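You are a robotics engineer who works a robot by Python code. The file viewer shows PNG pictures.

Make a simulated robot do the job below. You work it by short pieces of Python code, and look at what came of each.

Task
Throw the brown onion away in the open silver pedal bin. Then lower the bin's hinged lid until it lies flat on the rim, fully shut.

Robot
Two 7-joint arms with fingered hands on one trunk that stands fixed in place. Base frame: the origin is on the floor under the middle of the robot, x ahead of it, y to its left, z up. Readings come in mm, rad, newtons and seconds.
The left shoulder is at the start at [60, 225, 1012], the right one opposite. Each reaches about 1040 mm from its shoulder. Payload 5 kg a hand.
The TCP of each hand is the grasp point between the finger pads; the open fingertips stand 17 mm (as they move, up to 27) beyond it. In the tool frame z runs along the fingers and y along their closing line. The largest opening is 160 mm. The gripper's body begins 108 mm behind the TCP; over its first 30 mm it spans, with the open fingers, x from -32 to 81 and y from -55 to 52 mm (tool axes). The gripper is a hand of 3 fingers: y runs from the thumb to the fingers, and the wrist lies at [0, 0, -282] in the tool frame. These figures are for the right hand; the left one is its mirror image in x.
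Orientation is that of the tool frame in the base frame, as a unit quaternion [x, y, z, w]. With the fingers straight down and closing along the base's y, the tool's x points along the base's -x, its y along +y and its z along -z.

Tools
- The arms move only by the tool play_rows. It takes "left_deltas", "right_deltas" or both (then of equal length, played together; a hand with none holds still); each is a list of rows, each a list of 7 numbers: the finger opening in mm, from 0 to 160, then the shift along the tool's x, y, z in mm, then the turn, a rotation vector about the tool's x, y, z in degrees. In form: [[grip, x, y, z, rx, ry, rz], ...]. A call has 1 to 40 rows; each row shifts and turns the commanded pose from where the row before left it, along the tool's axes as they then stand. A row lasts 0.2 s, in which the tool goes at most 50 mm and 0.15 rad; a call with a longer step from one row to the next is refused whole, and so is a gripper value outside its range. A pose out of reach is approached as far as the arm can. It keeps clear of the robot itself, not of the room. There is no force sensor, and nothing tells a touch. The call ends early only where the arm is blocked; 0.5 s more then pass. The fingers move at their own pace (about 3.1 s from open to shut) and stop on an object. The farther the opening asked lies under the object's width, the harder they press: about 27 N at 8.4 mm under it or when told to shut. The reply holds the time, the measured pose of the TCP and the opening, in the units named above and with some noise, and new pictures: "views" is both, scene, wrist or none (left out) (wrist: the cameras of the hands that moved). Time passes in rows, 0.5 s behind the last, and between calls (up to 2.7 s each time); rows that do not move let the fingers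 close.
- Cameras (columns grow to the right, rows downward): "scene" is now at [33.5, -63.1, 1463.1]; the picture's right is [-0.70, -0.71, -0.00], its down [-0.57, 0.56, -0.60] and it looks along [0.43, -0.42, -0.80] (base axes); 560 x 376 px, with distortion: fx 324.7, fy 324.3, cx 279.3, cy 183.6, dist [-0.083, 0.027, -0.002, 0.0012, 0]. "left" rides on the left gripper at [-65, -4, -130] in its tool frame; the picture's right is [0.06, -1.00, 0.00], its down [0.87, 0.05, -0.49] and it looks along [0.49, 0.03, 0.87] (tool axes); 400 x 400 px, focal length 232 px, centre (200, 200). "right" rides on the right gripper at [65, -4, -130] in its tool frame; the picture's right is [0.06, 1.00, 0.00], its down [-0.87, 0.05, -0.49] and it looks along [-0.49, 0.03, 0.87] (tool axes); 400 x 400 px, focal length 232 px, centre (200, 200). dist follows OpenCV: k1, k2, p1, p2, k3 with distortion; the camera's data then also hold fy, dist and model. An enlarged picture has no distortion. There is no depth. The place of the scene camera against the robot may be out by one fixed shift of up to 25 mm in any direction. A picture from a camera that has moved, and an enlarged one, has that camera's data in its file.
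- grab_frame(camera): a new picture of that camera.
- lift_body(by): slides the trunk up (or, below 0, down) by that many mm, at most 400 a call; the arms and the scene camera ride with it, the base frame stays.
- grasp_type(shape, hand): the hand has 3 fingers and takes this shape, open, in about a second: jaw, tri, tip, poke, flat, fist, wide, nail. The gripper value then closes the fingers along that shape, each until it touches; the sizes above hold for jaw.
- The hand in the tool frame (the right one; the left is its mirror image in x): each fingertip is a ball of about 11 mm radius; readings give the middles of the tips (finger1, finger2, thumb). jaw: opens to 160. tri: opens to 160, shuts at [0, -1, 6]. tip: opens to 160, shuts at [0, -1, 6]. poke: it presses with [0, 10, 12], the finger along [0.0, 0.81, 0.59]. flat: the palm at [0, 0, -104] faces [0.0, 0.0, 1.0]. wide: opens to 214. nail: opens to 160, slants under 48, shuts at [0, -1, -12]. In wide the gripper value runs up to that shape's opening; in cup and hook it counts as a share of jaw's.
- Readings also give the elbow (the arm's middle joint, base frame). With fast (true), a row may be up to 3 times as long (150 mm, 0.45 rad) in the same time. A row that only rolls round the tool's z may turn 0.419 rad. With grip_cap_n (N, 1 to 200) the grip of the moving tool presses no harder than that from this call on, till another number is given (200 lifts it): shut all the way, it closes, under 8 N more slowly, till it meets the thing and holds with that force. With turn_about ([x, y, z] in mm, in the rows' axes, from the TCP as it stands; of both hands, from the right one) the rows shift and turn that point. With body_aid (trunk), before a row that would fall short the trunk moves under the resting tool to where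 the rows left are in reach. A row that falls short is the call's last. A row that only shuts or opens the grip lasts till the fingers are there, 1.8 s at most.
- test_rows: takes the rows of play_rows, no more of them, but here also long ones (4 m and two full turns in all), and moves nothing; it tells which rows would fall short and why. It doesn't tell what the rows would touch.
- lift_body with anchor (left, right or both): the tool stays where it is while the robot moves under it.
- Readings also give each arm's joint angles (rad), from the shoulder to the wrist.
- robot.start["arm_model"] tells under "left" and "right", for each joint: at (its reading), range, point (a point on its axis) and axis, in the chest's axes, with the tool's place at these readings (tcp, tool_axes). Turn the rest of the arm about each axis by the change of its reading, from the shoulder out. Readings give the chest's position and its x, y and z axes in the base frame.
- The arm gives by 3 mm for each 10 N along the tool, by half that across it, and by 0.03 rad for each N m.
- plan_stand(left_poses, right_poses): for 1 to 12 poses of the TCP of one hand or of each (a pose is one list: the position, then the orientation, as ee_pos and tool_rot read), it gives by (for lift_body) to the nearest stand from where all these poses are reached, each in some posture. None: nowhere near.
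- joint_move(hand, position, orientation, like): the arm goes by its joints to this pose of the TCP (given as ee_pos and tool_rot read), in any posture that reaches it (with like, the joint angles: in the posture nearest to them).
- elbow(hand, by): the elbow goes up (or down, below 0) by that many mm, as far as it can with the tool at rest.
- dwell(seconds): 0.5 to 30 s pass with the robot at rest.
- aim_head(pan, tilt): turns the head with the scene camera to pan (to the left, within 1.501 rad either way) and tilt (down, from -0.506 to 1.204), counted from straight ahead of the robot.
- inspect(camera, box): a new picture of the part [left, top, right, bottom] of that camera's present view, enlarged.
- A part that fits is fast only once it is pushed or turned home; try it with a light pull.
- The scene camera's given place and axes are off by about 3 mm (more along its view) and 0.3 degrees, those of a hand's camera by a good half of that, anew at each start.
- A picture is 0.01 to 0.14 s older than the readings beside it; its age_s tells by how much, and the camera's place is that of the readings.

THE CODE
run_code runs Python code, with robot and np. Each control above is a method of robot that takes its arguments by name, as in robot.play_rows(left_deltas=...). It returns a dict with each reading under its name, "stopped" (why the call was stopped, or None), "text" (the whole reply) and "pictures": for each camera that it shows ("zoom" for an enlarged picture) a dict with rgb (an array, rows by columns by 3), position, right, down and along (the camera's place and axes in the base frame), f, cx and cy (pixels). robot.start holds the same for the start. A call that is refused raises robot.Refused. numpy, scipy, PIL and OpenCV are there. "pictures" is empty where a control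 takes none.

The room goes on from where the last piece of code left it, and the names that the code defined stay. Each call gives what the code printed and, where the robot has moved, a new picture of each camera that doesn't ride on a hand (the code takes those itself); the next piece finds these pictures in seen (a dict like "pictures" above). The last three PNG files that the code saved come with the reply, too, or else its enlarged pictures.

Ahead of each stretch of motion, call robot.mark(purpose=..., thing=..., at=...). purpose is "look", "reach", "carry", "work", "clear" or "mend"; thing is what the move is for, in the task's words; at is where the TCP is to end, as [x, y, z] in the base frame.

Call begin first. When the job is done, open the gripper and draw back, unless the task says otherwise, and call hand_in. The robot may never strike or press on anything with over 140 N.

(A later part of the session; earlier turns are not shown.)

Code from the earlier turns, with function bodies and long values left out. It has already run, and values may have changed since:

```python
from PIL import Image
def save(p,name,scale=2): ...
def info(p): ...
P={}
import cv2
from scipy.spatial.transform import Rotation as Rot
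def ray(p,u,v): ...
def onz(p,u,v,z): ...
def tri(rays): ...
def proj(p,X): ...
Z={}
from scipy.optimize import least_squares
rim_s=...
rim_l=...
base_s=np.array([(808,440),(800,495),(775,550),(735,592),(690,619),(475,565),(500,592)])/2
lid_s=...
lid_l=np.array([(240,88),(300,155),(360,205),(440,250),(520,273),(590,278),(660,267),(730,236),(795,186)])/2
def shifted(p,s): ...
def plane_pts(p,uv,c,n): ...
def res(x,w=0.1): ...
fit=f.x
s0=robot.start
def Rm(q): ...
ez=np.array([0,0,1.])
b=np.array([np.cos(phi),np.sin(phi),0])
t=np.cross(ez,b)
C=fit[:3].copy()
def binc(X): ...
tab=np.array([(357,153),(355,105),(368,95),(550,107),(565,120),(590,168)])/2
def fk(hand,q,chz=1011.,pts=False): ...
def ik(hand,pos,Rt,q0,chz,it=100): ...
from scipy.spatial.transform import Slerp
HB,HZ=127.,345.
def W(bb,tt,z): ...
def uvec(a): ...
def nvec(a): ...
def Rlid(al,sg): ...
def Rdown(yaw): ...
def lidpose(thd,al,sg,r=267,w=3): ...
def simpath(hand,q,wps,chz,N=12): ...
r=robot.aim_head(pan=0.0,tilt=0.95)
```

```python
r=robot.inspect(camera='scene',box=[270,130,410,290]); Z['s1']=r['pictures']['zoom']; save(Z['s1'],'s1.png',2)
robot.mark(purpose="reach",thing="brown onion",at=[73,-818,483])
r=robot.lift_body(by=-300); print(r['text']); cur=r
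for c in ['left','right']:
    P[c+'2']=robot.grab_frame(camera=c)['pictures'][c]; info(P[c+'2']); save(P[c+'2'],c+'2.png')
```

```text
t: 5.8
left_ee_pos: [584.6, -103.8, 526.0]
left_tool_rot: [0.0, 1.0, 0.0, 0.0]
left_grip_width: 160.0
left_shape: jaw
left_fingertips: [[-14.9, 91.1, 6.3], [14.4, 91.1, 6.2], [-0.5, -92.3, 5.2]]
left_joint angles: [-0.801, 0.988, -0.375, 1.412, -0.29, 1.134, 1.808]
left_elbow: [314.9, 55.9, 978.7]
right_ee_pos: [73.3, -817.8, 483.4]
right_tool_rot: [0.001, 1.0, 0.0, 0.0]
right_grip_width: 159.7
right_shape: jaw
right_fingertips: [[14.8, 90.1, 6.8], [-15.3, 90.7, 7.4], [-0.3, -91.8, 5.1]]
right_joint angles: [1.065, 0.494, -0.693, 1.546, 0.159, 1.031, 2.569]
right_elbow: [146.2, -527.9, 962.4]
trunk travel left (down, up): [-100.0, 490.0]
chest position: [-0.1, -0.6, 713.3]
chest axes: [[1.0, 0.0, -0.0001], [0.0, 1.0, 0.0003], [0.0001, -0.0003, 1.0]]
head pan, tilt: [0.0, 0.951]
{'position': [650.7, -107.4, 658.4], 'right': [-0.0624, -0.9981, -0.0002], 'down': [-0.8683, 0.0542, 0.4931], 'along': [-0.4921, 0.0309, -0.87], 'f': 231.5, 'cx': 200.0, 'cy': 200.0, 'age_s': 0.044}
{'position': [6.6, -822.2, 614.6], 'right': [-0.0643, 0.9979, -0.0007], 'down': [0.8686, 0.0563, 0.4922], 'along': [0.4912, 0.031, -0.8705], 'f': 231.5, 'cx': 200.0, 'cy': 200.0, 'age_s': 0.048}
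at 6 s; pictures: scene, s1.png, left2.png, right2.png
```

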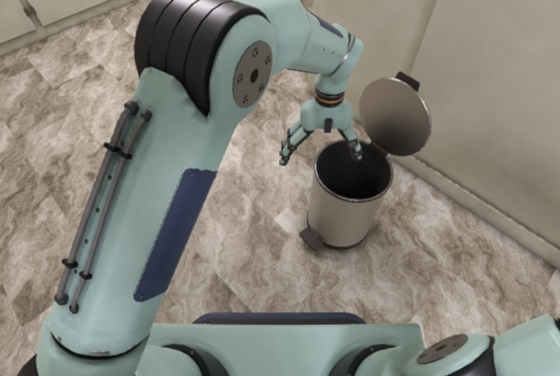

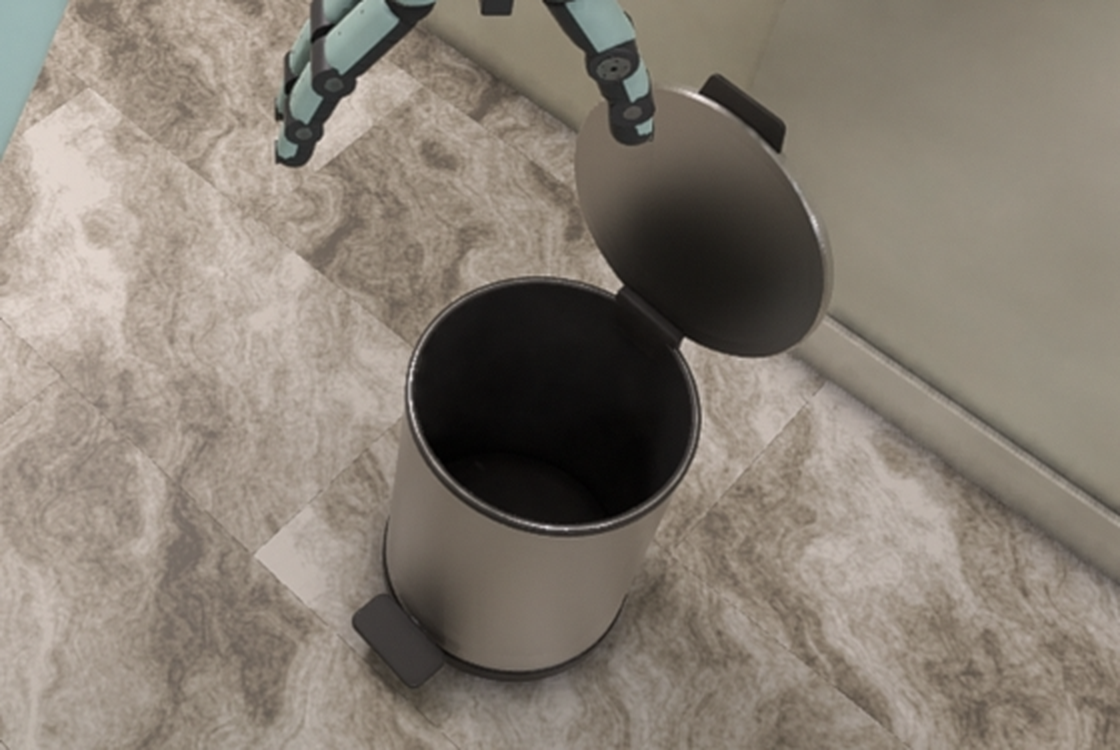

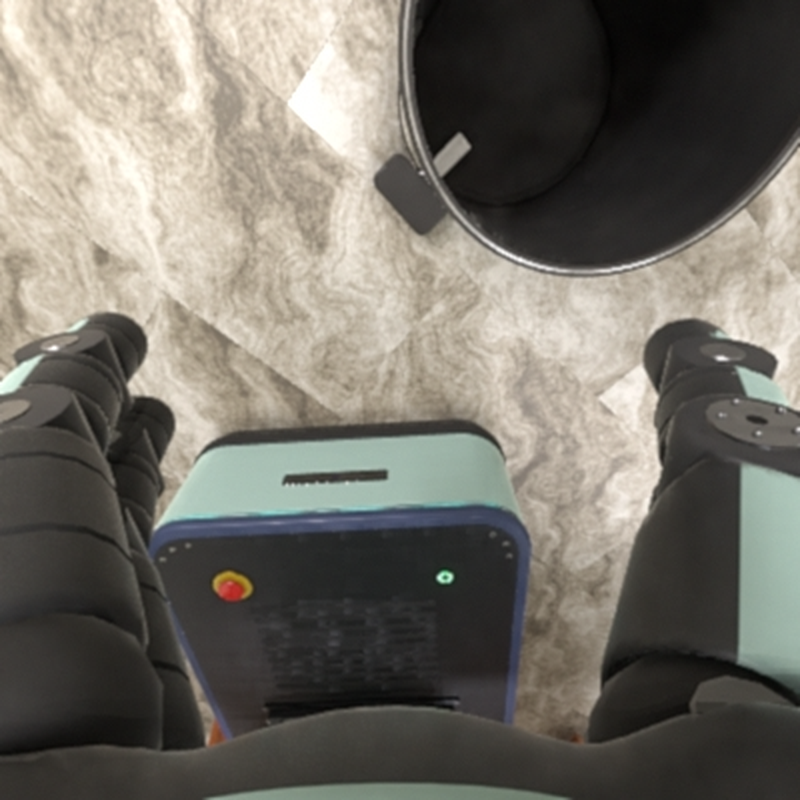

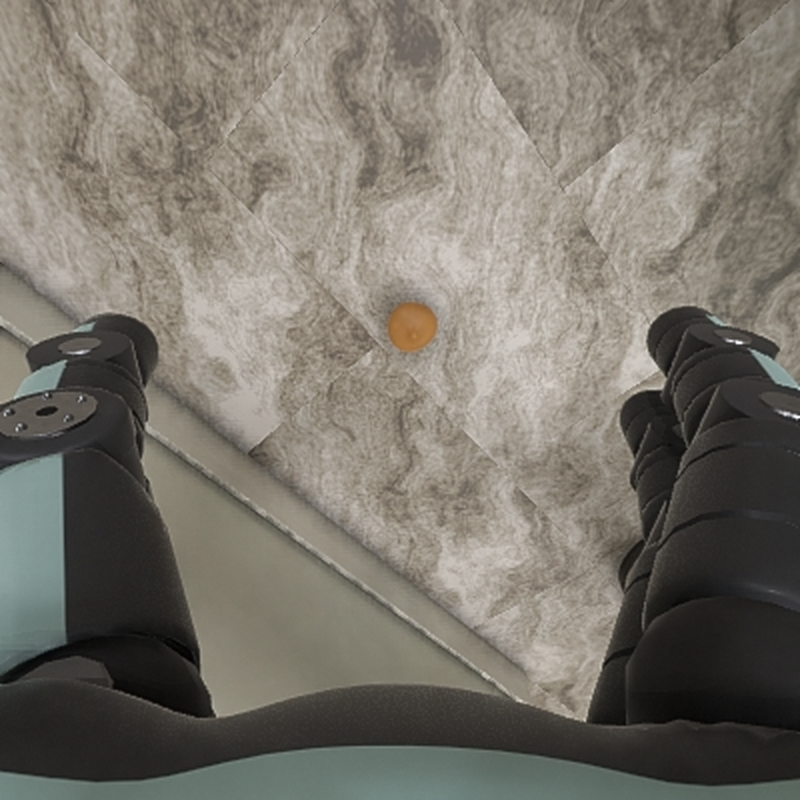

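```python
for nm,c,box in [('zr2','right',[176,133,236,193]),('s2','scene',[300,60,440,260]),('s2b','scene',[345,62,440,165])]:
    r=robot.inspect(camera=c,box=box); Z[nm]=r['pictures']['zoom']; info(Z[nm]); print(Z[nm]['rgb'].shape); save(Z[nm],nm+'.png',2)
def onion_fit(p):
    hsv=cv2.cvtColor(np.ascontiguousarray(p['rgb']),cv2.COLOR_RGB2HSV)
    m=((hsv[...,1]>110)&(hsv[...,0]>5)&(hsv[...,0]<25)&(hsv[...,2]>60)).astype(np.uint8)
    cs,_=cv2.findContours(m,cv2.RETR_EXTERNAL,cv2.CHAIN_APPROX_NONE); c=max(cs,key=cv2.contourArea)[:,0]+0.5
    D=np.array([ray(p,u,v)[1] for u,v in c]); M=cv2.moments(c.astype(np.float32)); o,d=ray(p,M['m10']/M['m00'],M['m01']/M['m00'])
    ang=np.arccos(D@d); return o,d,ang
rs=[]
for k in ['zr','zr2']:
    o,d,ang=onion_fit(Z[k]); rs.append((o,d)); L=(30-o[2])/d[2]; print(o+d*L, 2*L*ang.min(),2*L*ang.mean(),2*L*ang.max())
print(tri(rs))
```

```text
{'position': [6.6, -822.2, 614.6], 'right': [-0.0643, 0.9979, -0.0007], 'down': [0.8686, 0.0563, 0.4922], 'along': [0.4912, 0.031, -0.8705], 'f': 1543.2, 'cx': 160.0, 'cy': 446.7, 'age_s': 0.048}
(400, 400, 3)
{'position': [57.3, -0.3, 1161.8], 'right': [0.0, -1.0, -0.0003], 'down': [-0.814, 0.0002, -0.5808], 'along': [0.5808, 0.0002, -0.814], 'f': 593.7, 'cx': 110.1, 'cy': 231.9, 'age_s': 0.048}
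(375, 560, 3)
{'position': [57.3, -0.3, 1161.8], 'right': [0.0, -1.0, -0.0003], 'down': [-0.814, 0.0002, -0.5808], 'along': [0.5808, 0.0002, -0.814], 'f': 1148.6, 'cx': -128.2, 'cy': 441.4, 'age_s': 0.048}
(375, 560, 3)
[ 224.18 -791.7    30.  ] 62.125671910591315 65.42360249409086 69.17131425063285
[ 223.77 -792.73   30.  ] 62.18308119086631 65.26002334384332 68.57226248955295
(array([ 225.3 , -792.03,   25.72]), [np.float64(0.48607872610707975), np.float64(0.48607872610693015)])
at 6 s; pictures: zr2.png, s2.png, s2b.png
```

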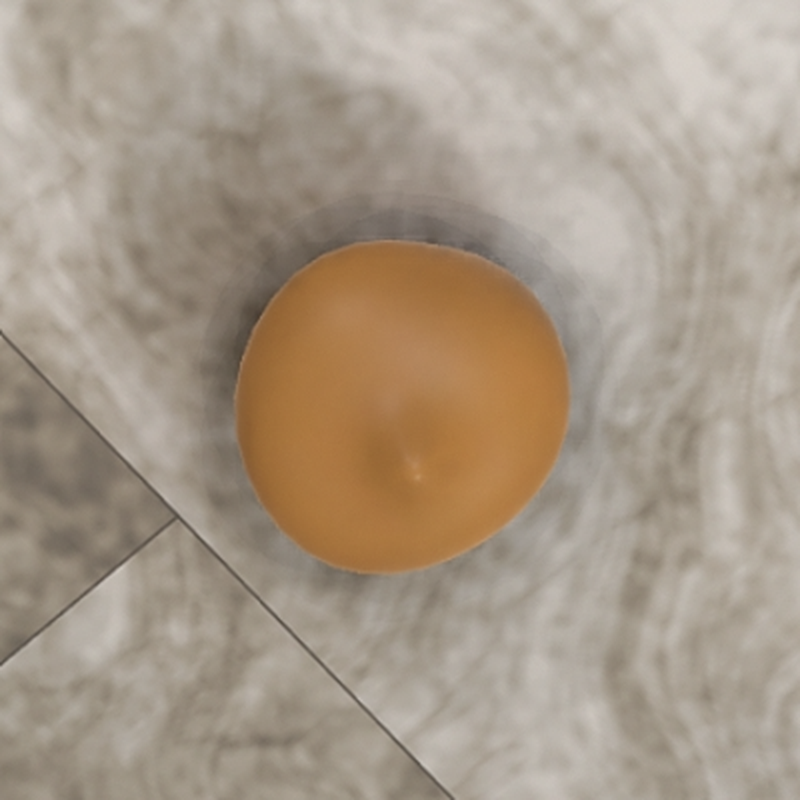

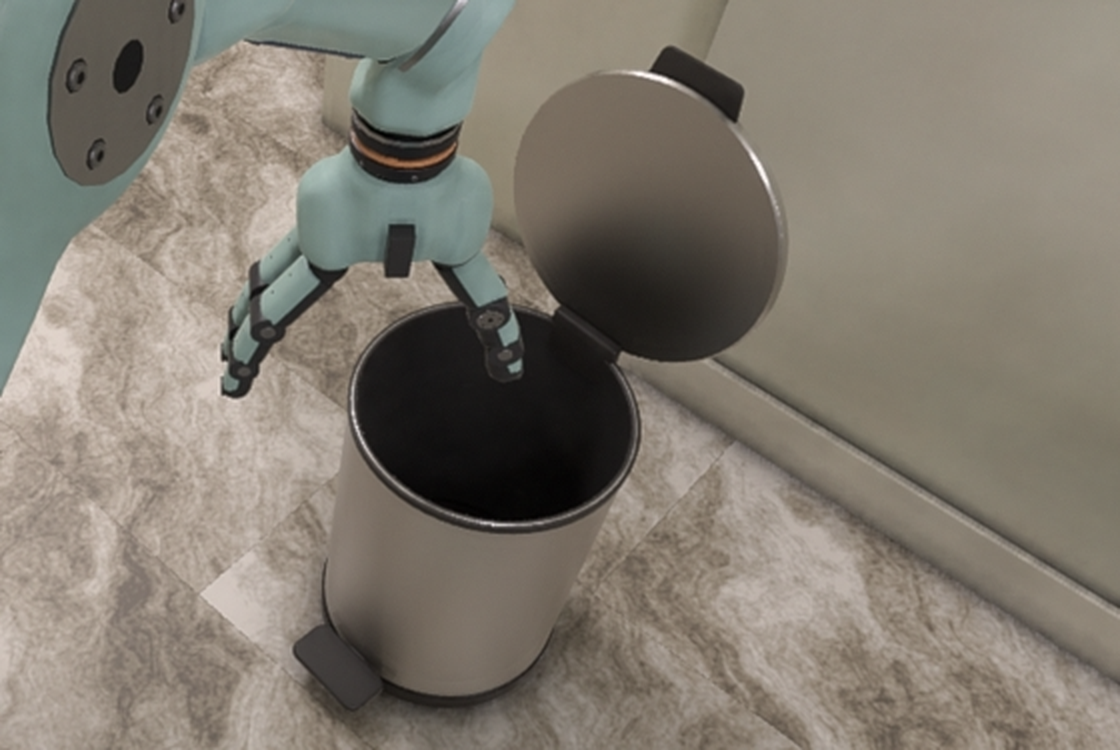

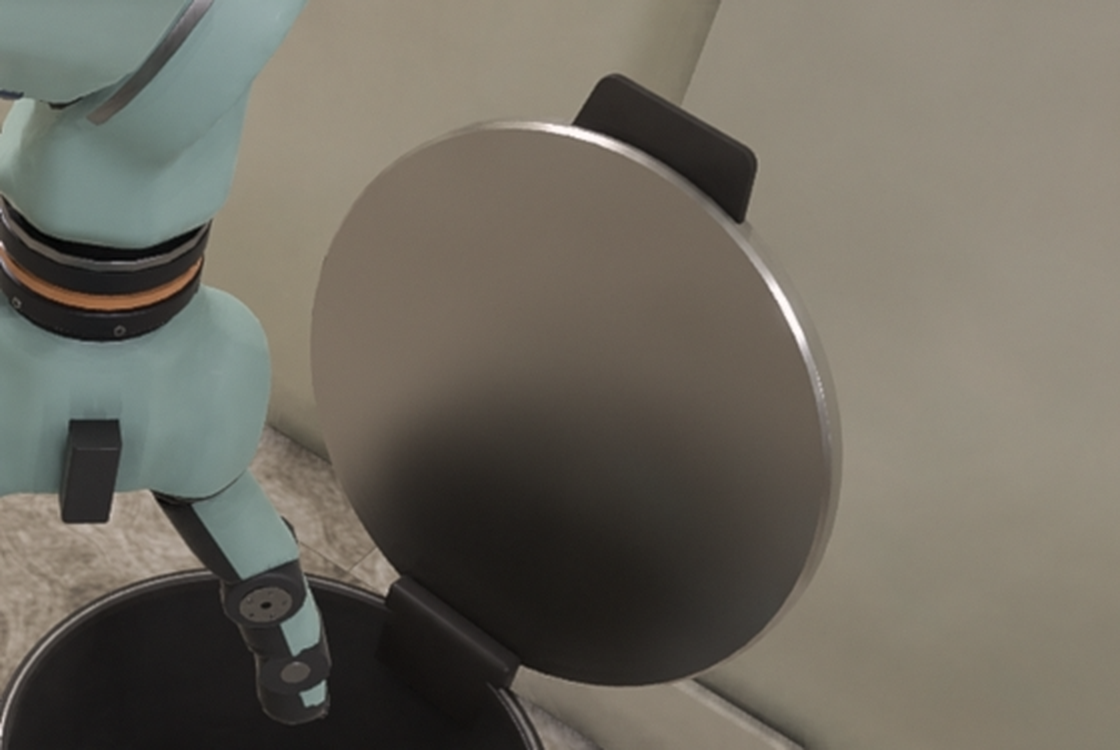

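```python
A=lambda l,s=2: np.array(l,float)/s
rimS=[('zs3',rim_s),('s1',A([(405,390),(415,345),(445,308),(490,284),(545,276),(600,286),(690,365),(701,415),(690,465),(660,505),(615,529),(565,535),(510,523),(460,494),(422,448)])),
('s2',A([(349,405),(360,360),(385,328),(425,307),(632,385),(641,425),(630,470),(600,505),(555,527),(505,532),(450,520),(400,490),(362,447)]))]
Z['l2']=P['left2']
rimL=[('zl',rim_l),('l2',A([(400,0),(397,60),(403,120),(425,180),(460,228),(510,262),(580,276),(650,266),(720,230),(775,178)]))]
lidS=[('zs2',lid_s),('s2b',A([(311,340),(322,265),(355,205),(410,158),(480,131),(540,132),(620,155),(700,205),(765,280),(810,370),(826,460),(815,550),(775,625),(715,670),(630,686),(560,678),(370,530),(330,450)]))]
baseS=[('zs3',base_s),('s2',A([(400,700),(450,708),(500,698),(535,675),(322,595)]))]
def res2(x):
    cx,cy,h,R,Rb,phi,th,lx,ly,lz,Rl=x[:11]; s=x[11:14]
    c=np.array([cx,cy,h]); r=[]
    for L,ss in ((rimS,s),(rimL,0*s)):
        for k,uv in L: r+=list(np.linalg.norm(plane_pts(shifted(Z[k],ss),uv,c,ez)-c,axis=1)-R)
    cb=np.array([cx,cy,0.])
    for k,uv in baseS: r+=list(0.4*(np.linalg.norm(plane_pts(shifted(Z[k],s),uv,cb,ez)-cb,axis=1)-Rb))
    b=np.array([np.cos(phi),np.sin(phi),0]); n=b*np.sin(th)+ez*np.cos(th); cl=np.array([lx,ly,lz])
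    for p,uv in [(shifted(Z[k],s),uv) for k,uv in lidS]+[(Z['zl2'],lid_l)]:
        r+=list(0.7*(np.linalg.norm(plane_pts(p,uv,cl,n)-cl,axis=1)-Rl))
    r.append((cl-c)@np.cross(ez,b)); r.append(0.5*(Rl-R)); r.append(0.3*(Rb-R))
    # floor tile corner seen by the left camera and the scene camera
    Xf=onz(P['left2'],288/2,103/2,0)
    for k,uv in (('s2',(201,594)),('s1',(254,556)),('zs3',(316,712))):
        r+=list(0.5*(onz(shifted(Z[k],s),uv[0]/2,uv[1]/2,0)-Xf)[:2])
    r+=list(0.05*s); return np.array(r)
f=least_squares(res2,fit); fit2=f.x; print(np.round(fit2,3),np.degrees(fit2[5:7]),np.sqrt(np.mean(f.fun**2))); print(f.fun[-9:])
cx,cy,h,R,Rb,phi,th,lx,ly,lz,Rl=fit2[:11]; sh=fit2[11:14]
b=np.array([np.cos(phi),np.sin(phi),0]); t=np.cross(ez,b); n=b*np.sin(th)+ez*np.cos(th); cl=fit2[7:10]; C=fit2[:3].copy()
print('lid c',binc(cl))
tab2=A([(572,124),(600,80),(615,74),(752,147),(757,165),(744,222)])
for off in (0,4,8):
    print(off); print(binc(plane_pts(shifted(Z['zs2'],sh),tab,cl+off*n,n)).T); print(binc(plane_pts(shifted(Z['s2b'],sh),tab2,cl+off*n,n)).T)

def pose(hand,r=None):
    r=r or cur; return np.array(r[hand+'_ee_pos'],float),Rm(r[hand+'_tool_rot'])
def to_rows(p0,R0,poses,grips):
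    rows=[]
    for (p,Rr),g in zip(poses,grips):
        rows.append([float(g)]+list(map(float,R0.T@(p-p0)))+list(map(float,Rot.from_matrix(R0.T@Rr).as_rotvec(degrees=True)))); p0,R0=p,Rr
    return rows
def chk(rows):
    a=np.array(rows); print(len(a),'rows, max step %.1f mm %.3f rad'%(np.linalg.norm(a[:,1:4],axis=1).max(),np.radians(np.linalg.norm(a[:,4:],axis=1).max())))
def ease(N,a=0.25):
    x=(np.arange(N)+0.5)/N; v=np.minimum(1,np.minimum(x,1-x)/a); s=np.cumsum(v); return s/s[-1]
def bez(pts,ss):
    pts=np.array(pts,float); from math import comb
    n=len(pts)-1; u=np.linspace(0,1,400); B=sum(comb(n,i)*(u**i*(1-u)**(n-i))[:,None]*pts[i] for i in range(n+1))
    L=np.r_[0,np.cumsum(np.linalg.norm(np.diff(B,axis=0),axis=1))]
    return [np.array([np.interp(s*L[-1],L,B[:,k]) for k in range(3)]) for s in ss]
N=16; ss=ease(N,0.2)
pr,Rr=pose('right'); pl,Rl_=pose('left')
G1=np.array([224,-792,130.])
rp=[(p,Rdown(90*s)) for p,s in zip(bez([pr,[200,-796,380],[224,-792,260],G1],ss),ss)]
rowsR=to_rows(pr,Rr,rp,[105]*N); chk(rowsR)
L1=np.array([470,470,560.])
lp=[(p,Rdown(55*s)) for p,s in zip(bez([pl,[570,200,545],L1],ss),ss)]
rowsL=to_rows(pl,Rl_,lp,[160]*N); chk(rowsL)
print(robot.test_rows(left_deltas=rowsL,right_deltas=rowsR)['text'])
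simpath('left',cur['left_joint angles'],[('park',L1,Rdown(55))],713)
```

```text
[ 684.58 -231.69  347.94  123.    121.95   -0.87    1.62  768.39 -331.57  474.24  122.69    6.78    0.3   -25.2 ] [-49.7   92.99] 1.6848246803107416
[ 2.77 -1.62  2.57 -1.45 -0.24 -1.47  0.34  0.01 -1.26]
lid c [[130.39  -0.68 474.24]]
0
[[136.88 138.06 138.32 138.32 138.03 136.9 ]
 [ 33.15  28.22  22.8  -35.6  -39.3  -43.12]
 [598.49 620.98 625.99 626.01 620.49 598.79]]
[[136.81 137.91 138.16 138.25 137.99 136.86]
 [ 36.31  31.99  27.27 -31.67 -36.07 -40.49]
 [597.09 618.11 623.07 624.75 619.78 598.17]]
4
[[140.64 141.83 142.09 142.09 141.8  140.66]
 [ 35.44  30.49  25.03 -33.69 -37.41 -41.25]
 [593.86 616.48 621.51 621.53 615.99 594.17]]
[[140.66 141.76 142.03 142.11 141.85 140.72]
 [ 38.25  33.9   29.16 -30.09 -34.52 -38.97]
 [594.18 615.31 620.31 622.   617.   595.26]]
8
[[144.41 145.6  145.86 145.86 145.57 144.42]
 [ 37.73  32.75  27.27 -31.78 -35.52 -39.38]
 [589.23 611.97 617.03 617.06 611.48 589.54]]
[[144.51 145.62 145.89 145.98 145.71 144.57]
 [ 40.19  35.82  31.05 -28.52 -32.98 -37.44]
 [591.28 612.52 617.54 619.24 614.21 592.36]]
16 rows, max step 31.3 mm 0.123 rad
16 rows, max step 45.9 mm 0.075 rad
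every row is in reach
left fingertips at the last pose, as now bent (base frame): [[404.0, 536.0, 554.0], [387.0, 511.0, 554.0], [545.0, 418.0, 555.0]]
right fingertips at the last pose, as now bent (base frame): [[133.0, -807.0, 123.0], [133.0, -777.0, 123.0], [315.0, -792.0, 125.0]]
park     [-0.29  0.37 -0.88  1.93 -0.27  0.92  1.78] err 0.000 elbow [ 228.  333. 1064.] wrist [470. 470. 842.]
at 6 s; pictures: scene
```

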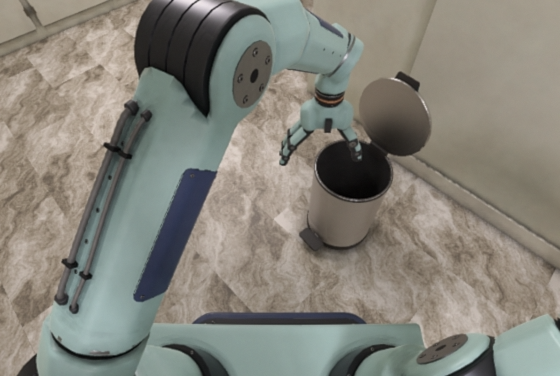

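```python
L1=np.array([590,400,540.])
def Rleft(s): return Rdown(95*s)@Rot.from_euler('y',22*s,degrees=True).as_matrix()
print(Rleft(1))
lp=[(p,Rleft(s)) for p,s in zip(bez([pl,[600,170,535],L1],ss),ss)]
rowsL=to_rows(pl,Rl_,lp,[160]*N); chk(rowsL)
simpath('left',cur['left_joint angles'],[('park',L1,Rleft(1))],713)
tx=robot.test_rows(left_deltas=rowsL,right_deltas=rowsR)['text']; print(tx)
assert 'every row is in reach' in tx
robot.mark(purpose="reach",thing="brown onion",at=[224,-792,130])
cur=robot.play_rows(left_deltas=rowsL,right_deltas=rowsR,views='wrist'); print(cur['text'])
cmdR=rp[-1]
for c in ['left','right']:
    P[c+'3']=cur['pictures'][c]; save(P[c+'3'],c+'3.png')
o,d,ang=onion_fit(P['right3']); rs.append((o,d)); L=(28-o[2])/d[2]; print(o+d*L, 2*L*ang.min(),2*L*ang.mean(),2*L*ang.max()); print(tri(rs))
```

```text
[[ 0.08 -1.    0.03]
 [-0.92 -0.09 -0.37]
 [ 0.37  0.   -0.93]]
16 rows, max step 39.4 mm 0.133 rad
park     [-0.04  0.65 -0.7   1.54  0.13  1.32  2.07] err 0.000 elbow [328. 342. 991.] wrist [581. 505. 801.]
every row is in reach
left fingertips at the last pose, as now bent (base frame): [[498.0, 405.0, 529.0], [501.0, 377.0, 540.0], [682.0, 407.0, 535.0]]
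right fingertips at the last pose, as now bent (base frame): [[133.0, -807.0, 123.0], [133.0, -777.0, 123.0], [315.0, -792.0, 125.0]]
t: 9.5
left_ee_pos: [589.7, 399.9, 539.6]
left_tool_rot: [0.724, -0.662, 0.141, 0.13]
left_grip_width: 160.0
left_shape: jaw
left_fingertips: [[-14.9, 91.1, 6.3], [14.4, 91.1, 6.2], [-0.5, -92.3, 5.2]]
left_joint angles: [-0.051, 0.661, -0.731, 1.531, 0.145, 1.339, 2.049]
left_elbow: [331.3, 339.9, 985.5]
right_ee_pos: [222.0, -791.3, 129.9]
right_tool_rot: [-0.707, 0.707, 0.0, -0.001]
right_grip_width: 103.5
right_shape: jaw
right_fingertips: [[15.2, 62.8, 6.2], [-15.0, 63.0, 6.1], [-0.6, -64.8, 4.5]]
right_joint angles: [1.215, 1.14, -0.192, 1.232, 0.031, 0.513, 1.611]
right_elbow: [186.8, -609.5, 712.3]
left joints allow a turn about the tool's z of: [5.76, -2.269]
right joints allow a turn about the tool's z of: [2.094, -5.236]
trunk travel left (down, up): [-100.0, 490.0]
chest position: [0.2, -0.7, 712.5]
chest axes: [[1.0, 0.0, 0.0], [0.0, 1.0, 0.0002], [0.0, -0.0002, 1.0]]
head pan, tilt: [0.0, 0.951]
[ 225.36 -795.51   28.  ] 59.513372017464015 64.37601696600024 68.76550934232107
(array([ 226.12, -792.49,   21.59]), [np.float64(1.08112762987902), np.float64(0.7434739708388473), np.float64(1.5055973794831286)])
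at 9 s; pictures: scene, left3.png, right3.png
```

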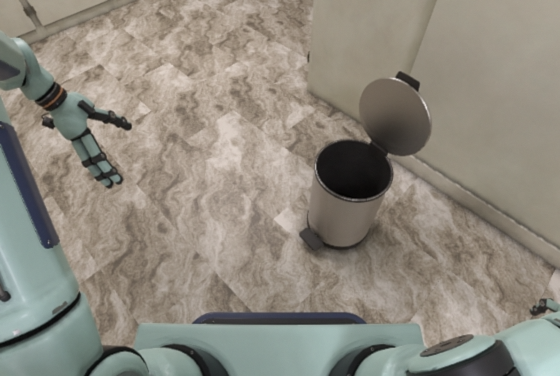

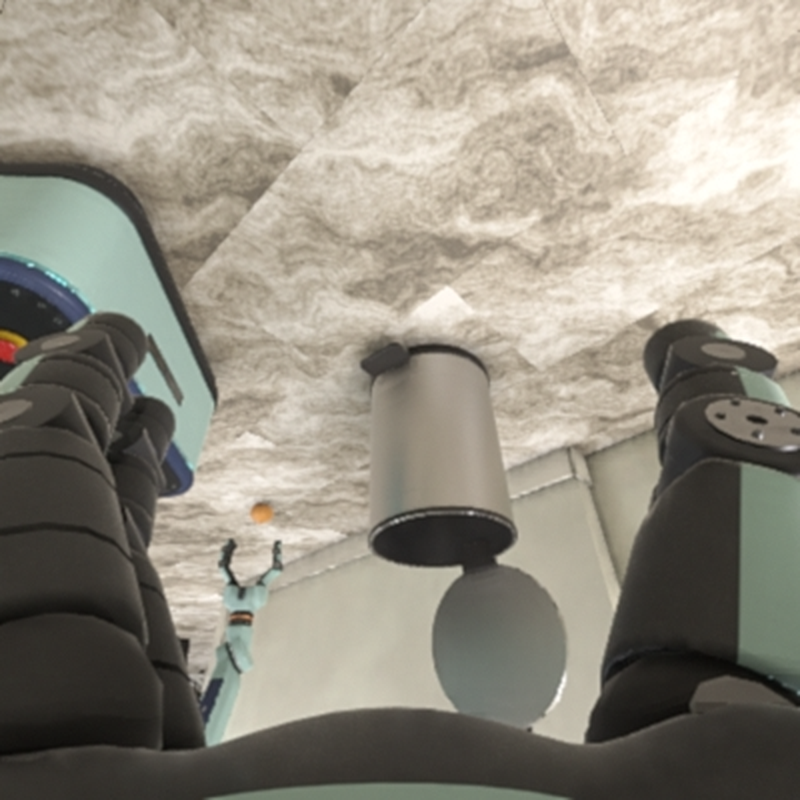

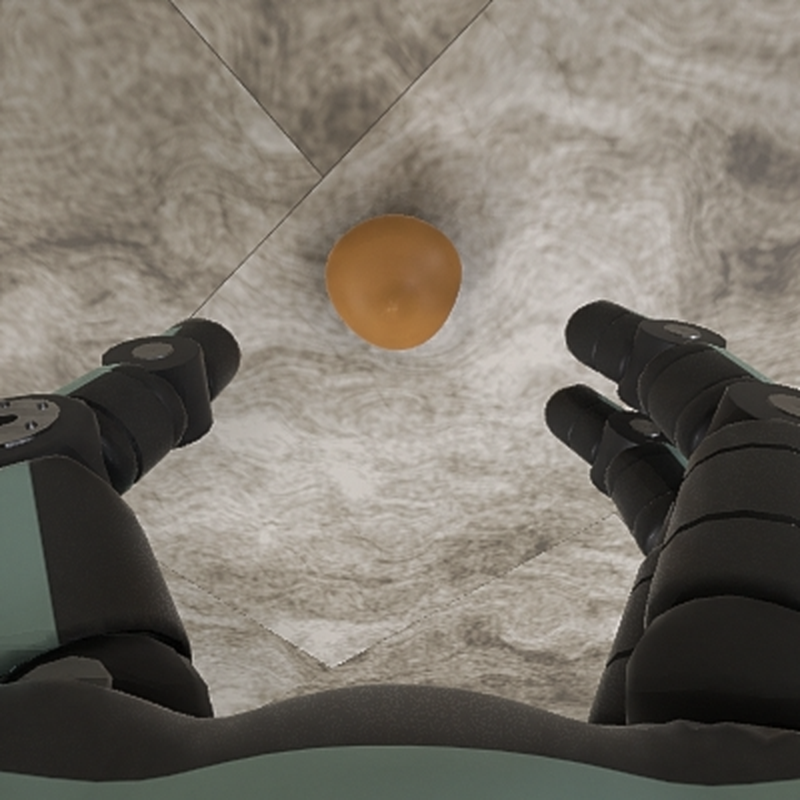

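```python
for nm,c,box in [('l3o','left',[100,235,165,300]),('l3b','left',[175,235,305,365])]:
    r=robot.inspect(camera=c,box=box); Z[nm]=r['pictures']['zoom']; save(Z[nm],nm+'.png',2)
o,d,ang=onion_fit(Z['l3o']); print(tri(rs+[(o,d)]))
im=cv2.resize(Z['l3b']['rgb'],None,fx=2,fy=2,interpolation=cv2.INTER_CUBIC)
aa=np.linspace(0,2*np.pi,60)
for X in [C+R*(np.cos(a)*b+np.sin(a)*t) for a in aa]+[cl+Rl*(np.cos(a)*np.cross(t,n)+np.sin(a)*t) for a in aa]:
    u,v=proj(Z['l3b'],X)[0]*2; cv2.circle(im,(int(u),int(v)),2,(255,0,0),-1)
Image.fromarray(im).save('ov.png')
```

```text
(array([ 224.38, -793.57,   30.25]), [np.float64(1.8882983092736247), np.float64(1.0669205582095258), np.float64(2.640630536354711), np.float64(0.9004685143904315)])
at 9 s; pictures: l3o.png, l3b.png, ov.png
```

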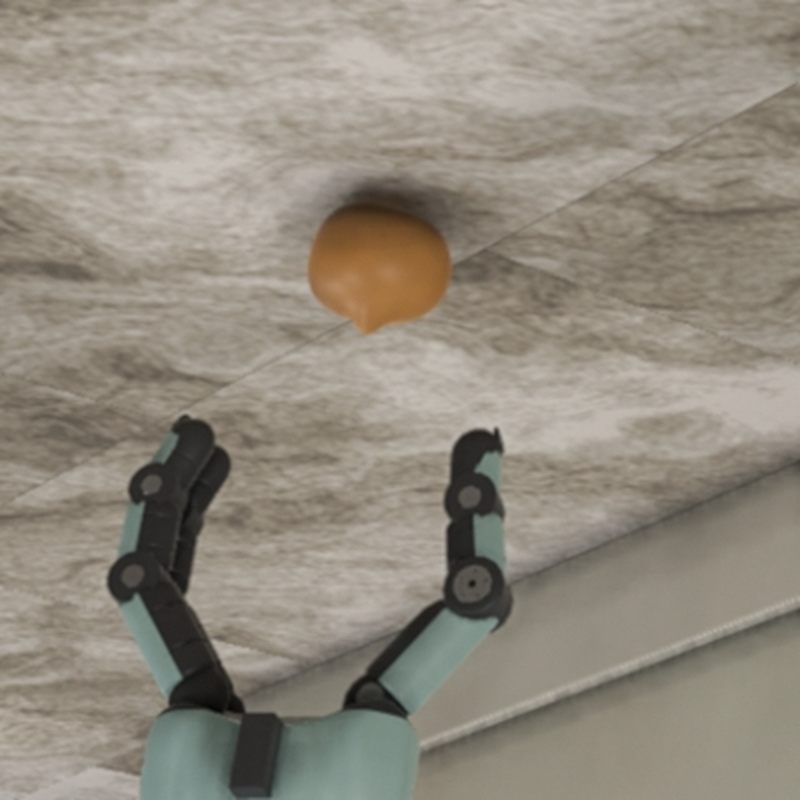

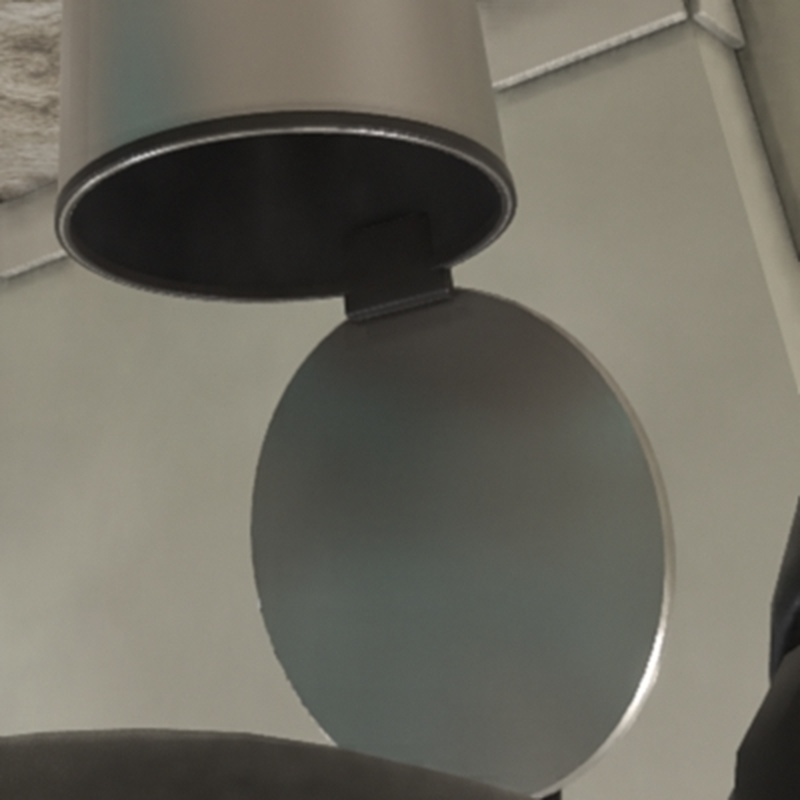

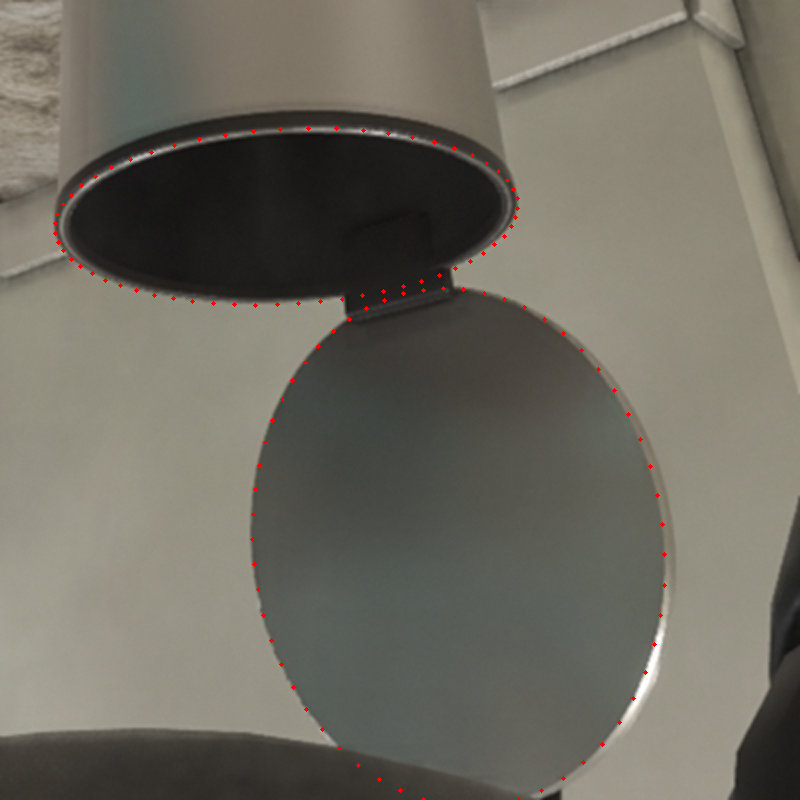

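```python
pr,Rr=pose('right')
G2=np.array([225,-793,29.])
ss=ease(5,0.35)
rp=[(pr+(G2-pr)*s,Rr) for s in ss]
rows=to_rows(pr,Rr,rp,[100,96,92,88,86]); chk(rows)
rows+=[[0,0,0,0,0,0,0]]
robot.mark(purpose="reach",thing="brown onion",at=[225,-793,29])
cur=robot.play_rows(right_deltas=rows,grip_cap_n=18,views='wrist'); print(cur['text'])
save(cur['pictures']['right'],'r4.png')
r=robot.inspect(camera='left',box=[100,225,165,290]); save(r['pictures']['zoom'],'l4.png',1.5)
```

```text
5 rows, max step 30.7 mm 0.000 rad
t: 12.6
left_ee_pos: [589.6, 400.0, 539.7]
left_tool_rot: [0.724, -0.663, 0.139, 0.13]
left_grip_width: 160.0
left_shape: jaw
left_fingertips: [[-14.9, 91.1, 6.3], [14.4, 91.1, 6.2], [-0.5, -92.3, 5.2]]
left_joint angles: [-0.051, 0.663, -0.731, 1.532, 0.147, 1.335, 2.049]
left_elbow: [331.5, 339.1, 988.4]
right_ee_pos: [226.0, -793.6, 29.4]
right_tool_rot: [-0.706, 0.708, -0.001, -0.002]
right_grip_width: 54.2
right_shape: jaw
right_fingertips: [[14.9, 38.2, 7.0], [-15.4, 37.0, 5.8], [-0.2, -38.6, 5.0]]
right_joint angles: [1.255, 1.421, -0.175, 0.892, -0.016, 0.576, 1.639]
right_elbow: [177.9, -594.6, 601.9]
right joints allow a turn about the tool's z of: [1.92, -5.061]
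trunk travel left (down, up): [-100.0, 490.0]
chest position: [1.1, -1.0, 712.9]
chest axes: [[1.0, 0.0, -0.0001], [0.0, 1.0, 0.0002], [0.0001, -0.0002, 1.0]]
head pan, tilt: [0.0, 0.951]
at 13 s; pictures: scene, r4.png, l4.png
```

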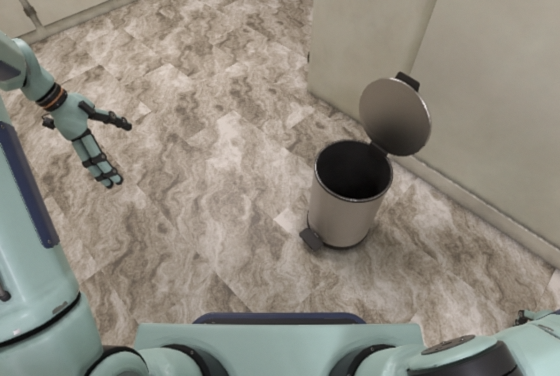

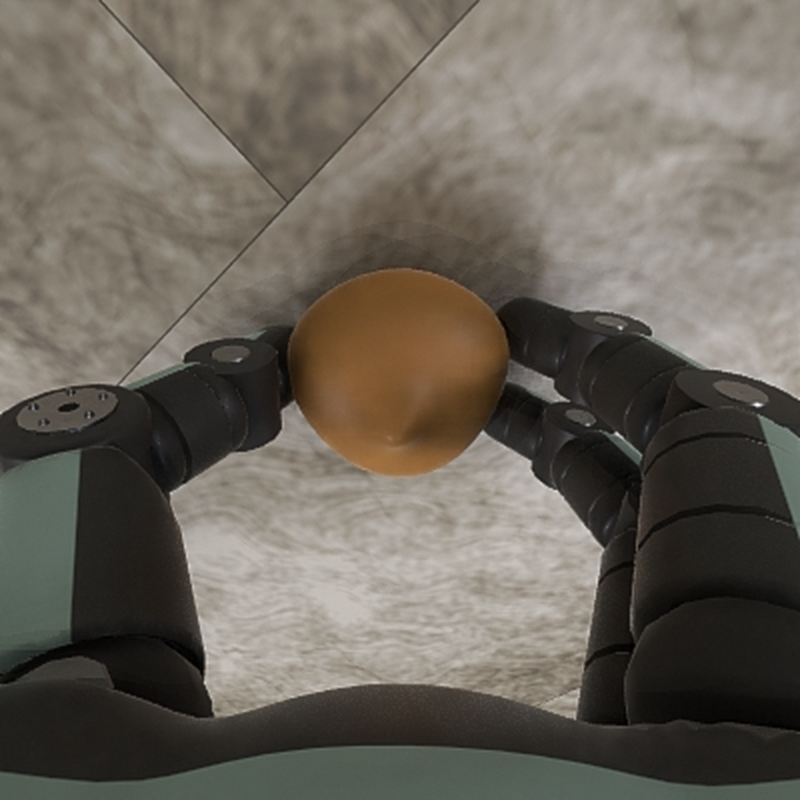

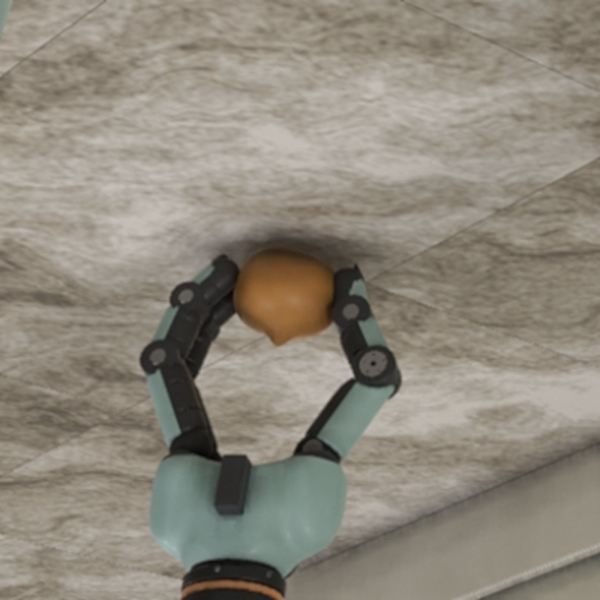

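```python
from scipy.interpolate import CubicSpline
def spline(pts,ss):
    pts=np.array(pts,float); d=np.r_[0,np.cumsum(np.linalg.norm(np.diff(pts,axis=0),axis=1)**0.8)]
    B=CubicSpline(d,pts,bc_type='natural')(np.linspace(0,d[-1],600))
    L=np.r_[0,np.cumsum(np.linalg.norm(np.diff(B,axis=0),axis=1))]
    return [np.array([np.interp(s*L[-1],L,B[:,k]) for k in range(3)]) for s in ss]
pr,Rr=pose('right')
YB=np.degrees(phi)-90+360; print(YB)
N=34; ss=ease(N,0.17)
pts=[pr,pr+[2,4,70],W(85,-620,300),W(10,-380,440),W(-10,-150,462),W(-8,-35,420),W(-6,-8,340),W(-6,-8,245)]
ps=spline(pts,ss)
sy=np.clip((ss-0.02)/0.76,0,1); sy=0.5*sy+0.5*(3*sy**2-2*sy**3)
y0=90
rp=[(p,Rdown(y0+(YB-y0)*s)) for p,s in zip(ps,sy)]
rows=to_rows(pr,Rr,rp,[0]*N); chk(rows)
print(np.c_[binc(np.array(ps)),y0+(YB-y0)*sy].round(0))
print(robot.test_rows(right_deltas=rows)['text'])
```

```text
220.29929694287486
34 rows, max step 40.0 mm 0.132 rad
[[ 132. -713.   33.   90.]
 [ 132. -713.   43.   90.]
 [ 132. -713.   61.   91.]
 [ 131. -711.   85.   93.]
 [ 129. -706.  115.   96.]
 [ 124. -697.  152.  100.]
 [ 117. -685.  189.  106.]
 [ 108. -669.  225.  111.]
 [  99. -650.  259.  118.]
 [  88. -628.  290.  124.]
 [  77. -602.  319.  131.]
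 [  66. -574.  345.  139.]
 [  55. -543.  368.  146.]
 [  44. -510.  388.  154.]
 [  33. -476.  405.  161.]
 [  24. -440.  420.  169.]
 [  15. -403.  433.  176.]
 [   7. -366.  444.  183.]
 [   1. -327.  453.  190.]
 [  -3. -288.  459.  197.]
 [  -7. -248.  463.  203.]
 [  -9. -208.  465.  208.]
 [ -10. -168.  463.  213.]
 [ -10. -129.  459.  217.]
 [ -10.  -89.  451.  220.]
 [  -9.  -53.  435.  220.]
 [  -8.  -26.  407.  220.]
 [  -6.  -12.  369.  220.]
 [  -6.   -7.  331.  220.]
 [  -6.   -6.  300.  220.]
 [  -6.   -7.  276.  220.]
 [  -6.   -7.  259.  220.]
 [  -6.   -8.  248.  220.]
 [  -6.   -8.  245.  220.]]
every row is in reach
right fingertips at the last pose, as now bent (base frame): [[708.0, -250.0, 242.0], [684.0, -269.0, 242.0], [647.0, -202.0, 243.0]]
at 13 s; pictures: scene
```

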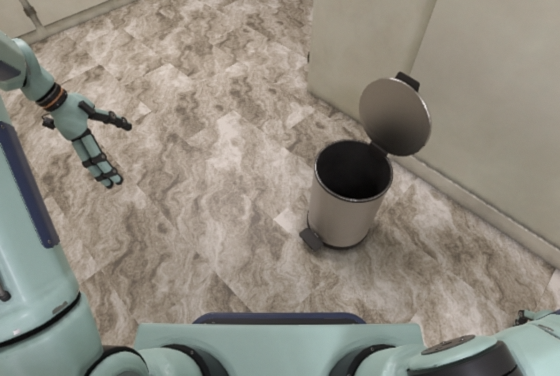

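```python
robot.mark(purpose="carry",thing="brown onion",at=[float(round(v)) for v in ps[-1]])
cur=robot.play_rows(right_deltas=rows,views='wrist'); print(cur['text'],cur['stopped'])
P['right5']=cur['pictures']['right']; save(P['right5'],'r5.png')
save(robot.grab_frame(camera='left')['pictures']['left'],'l5.png')
```

```text
t: 19.8
left_ee_pos: [589.7, 400.2, 539.5]
left_tool_rot: [0.724, -0.663, 0.139, 0.13]
left_grip_width: 160.0
left_shape: jaw
left_fingertips: [[-14.9, 91.1, 6.3], [14.4, 91.1, 6.2], [-0.5, -92.3, 5.2]]
left_joint angles: [-0.052, 0.66, -0.733, 1.531, 0.141, 1.342, 2.051]
left_elbow: [327.5, 339.3, 989.3]
right_ee_pos: [671.9, -230.4, 247.1]
right_tool_rot: [0.938, 0.346, 0.003, -0.003]
right_grip_width: 53.8
right_shape: jaw
right_fingertips: [[14.9, 38.2, 7.0], [-15.4, 37.0, 5.8], [0.1, -38.3, 3.9]]
right_joint angles: [0.129, 1.206, 0.028, 1.356, -0.838, 0.74, 1.089]
right_elbow: [445.8, -310.1, 792.2]
right joints allow a turn about the tool's z of: [3.316, -4.189]
trunk travel left (down, up): [-100.0, 490.0]
chest position: [0.6, 1.0, 710.2]
chest axes: [[1.0, 0.0, -0.0002], [0.0, 1.0, 0.0], [0.0002, 0.0, 1.0]]
head pan, tilt: [0.0, 0.951] None
at 20 s; pictures: scene, r5.png, l5.png
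```

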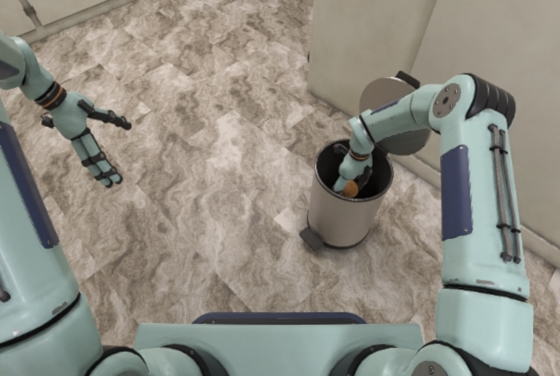

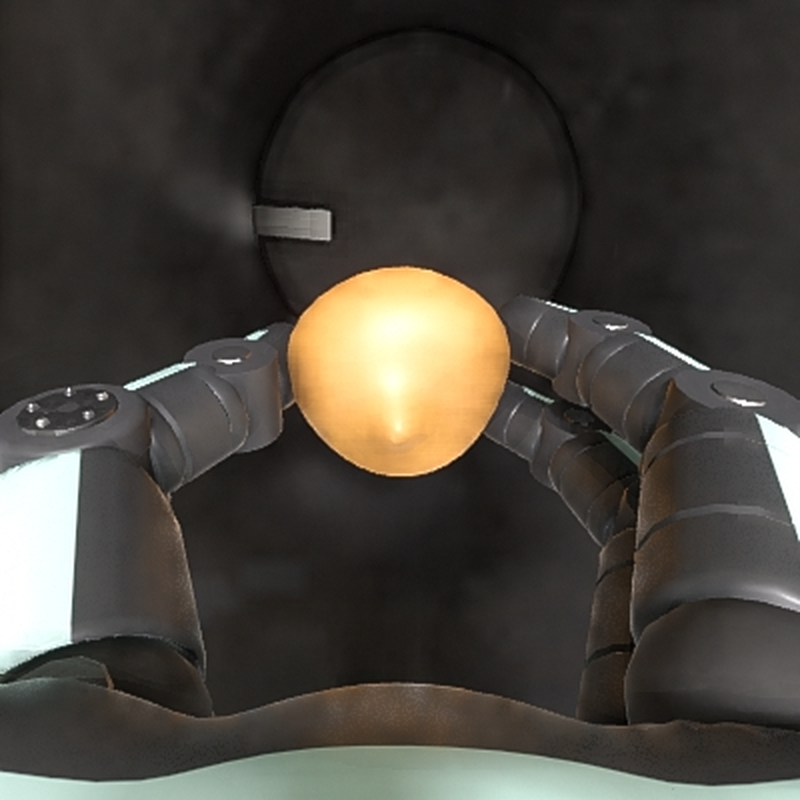

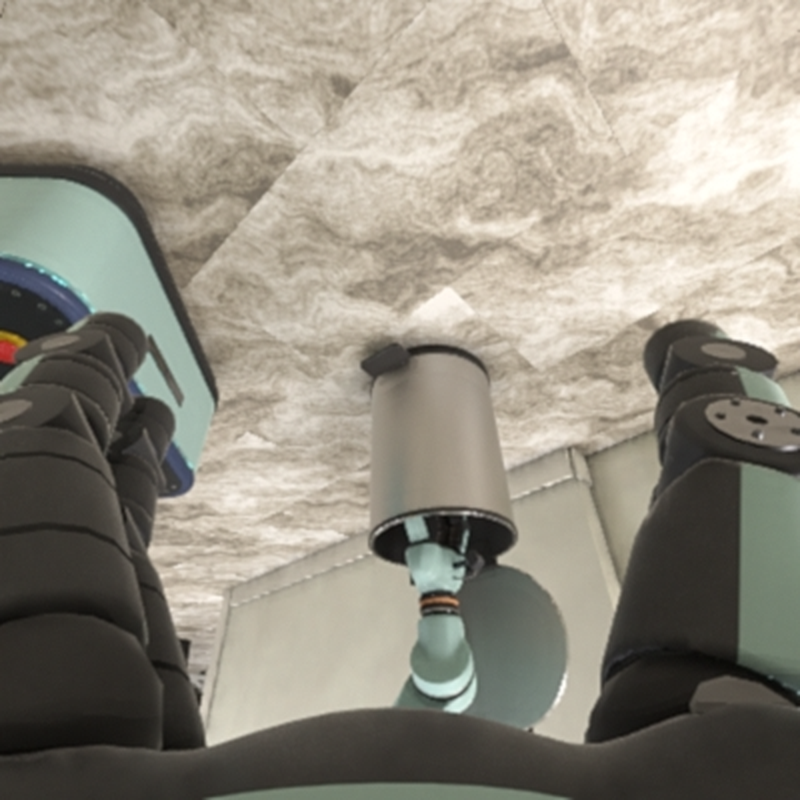

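```python
pr,Rr=pose('right')
T=W(0,0,450)
ss=ease(7,0.3)
rp=[(pr+(T-pr)*s,Rr) for s in ss]
rows=[[82,0,0,0,0,0,0]]+to_rows(pr,Rr,rp,[82,82,82,70,60,50,50]); chk(rows)
robot.mark(purpose="clear",thing="brown onion",at=[float(round(v)) for v in T])
cur=robot.play_rows(right_deltas=rows,views='wrist'); print(cur['text'],cur['stopped'])
P['right6']=cur['pictures']['right']; save(P['right6'],'r6.png')
```

```text
8 rows, max step 41.4 mm 0.000 rad
t: 23.1
left_ee_pos: [589.6, 400.2, 539.6]
left_tool_rot: [0.724, -0.663, 0.14, 0.131]
left_grip_width: 160.0
left_shape: jaw
left_fingertips: [[-14.9, 91.1, 6.3], [14.4, 91.1, 6.2], [-0.5, -92.3, 5.2]]
left_joint angles: [-0.054, 0.658, -0.733, 1.529, 0.141, 1.342, 2.051]
left_elbow: [327.5, 339.3, 989.3]
right_ee_pos: [684.4, -230.4, 450.3]
right_tool_rot: [0.938, 0.346, 0.003, -0.002]
right_grip_width: 56.3
right_shape: jaw
right_fingertips: [[15.6, 38.2, 5.7], [-14.9, 38.7, 5.7], [0.7, -38.9, 4.2]]
right_joint angles: [0.047, 0.874, 0.079, 1.422, -0.806, 1.07, 0.915]
right_elbow: [393.4, -312.7, 918.9]
right joints allow a turn about the tool's z of: [3.84, -4.014]
trunk travel left (down, up): [-100.0, 490.0]
chest position: [0.5, 1.0, 709.9]
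chest axes: [[1.0, 0.0, -0.0002], [0.0, 1.0, -0.0001], [0.0002, 0.0001, 1.0]]
head pan, tilt: [0.0, 0.951] None
at 23 s; pictures: scene, r6.png
```

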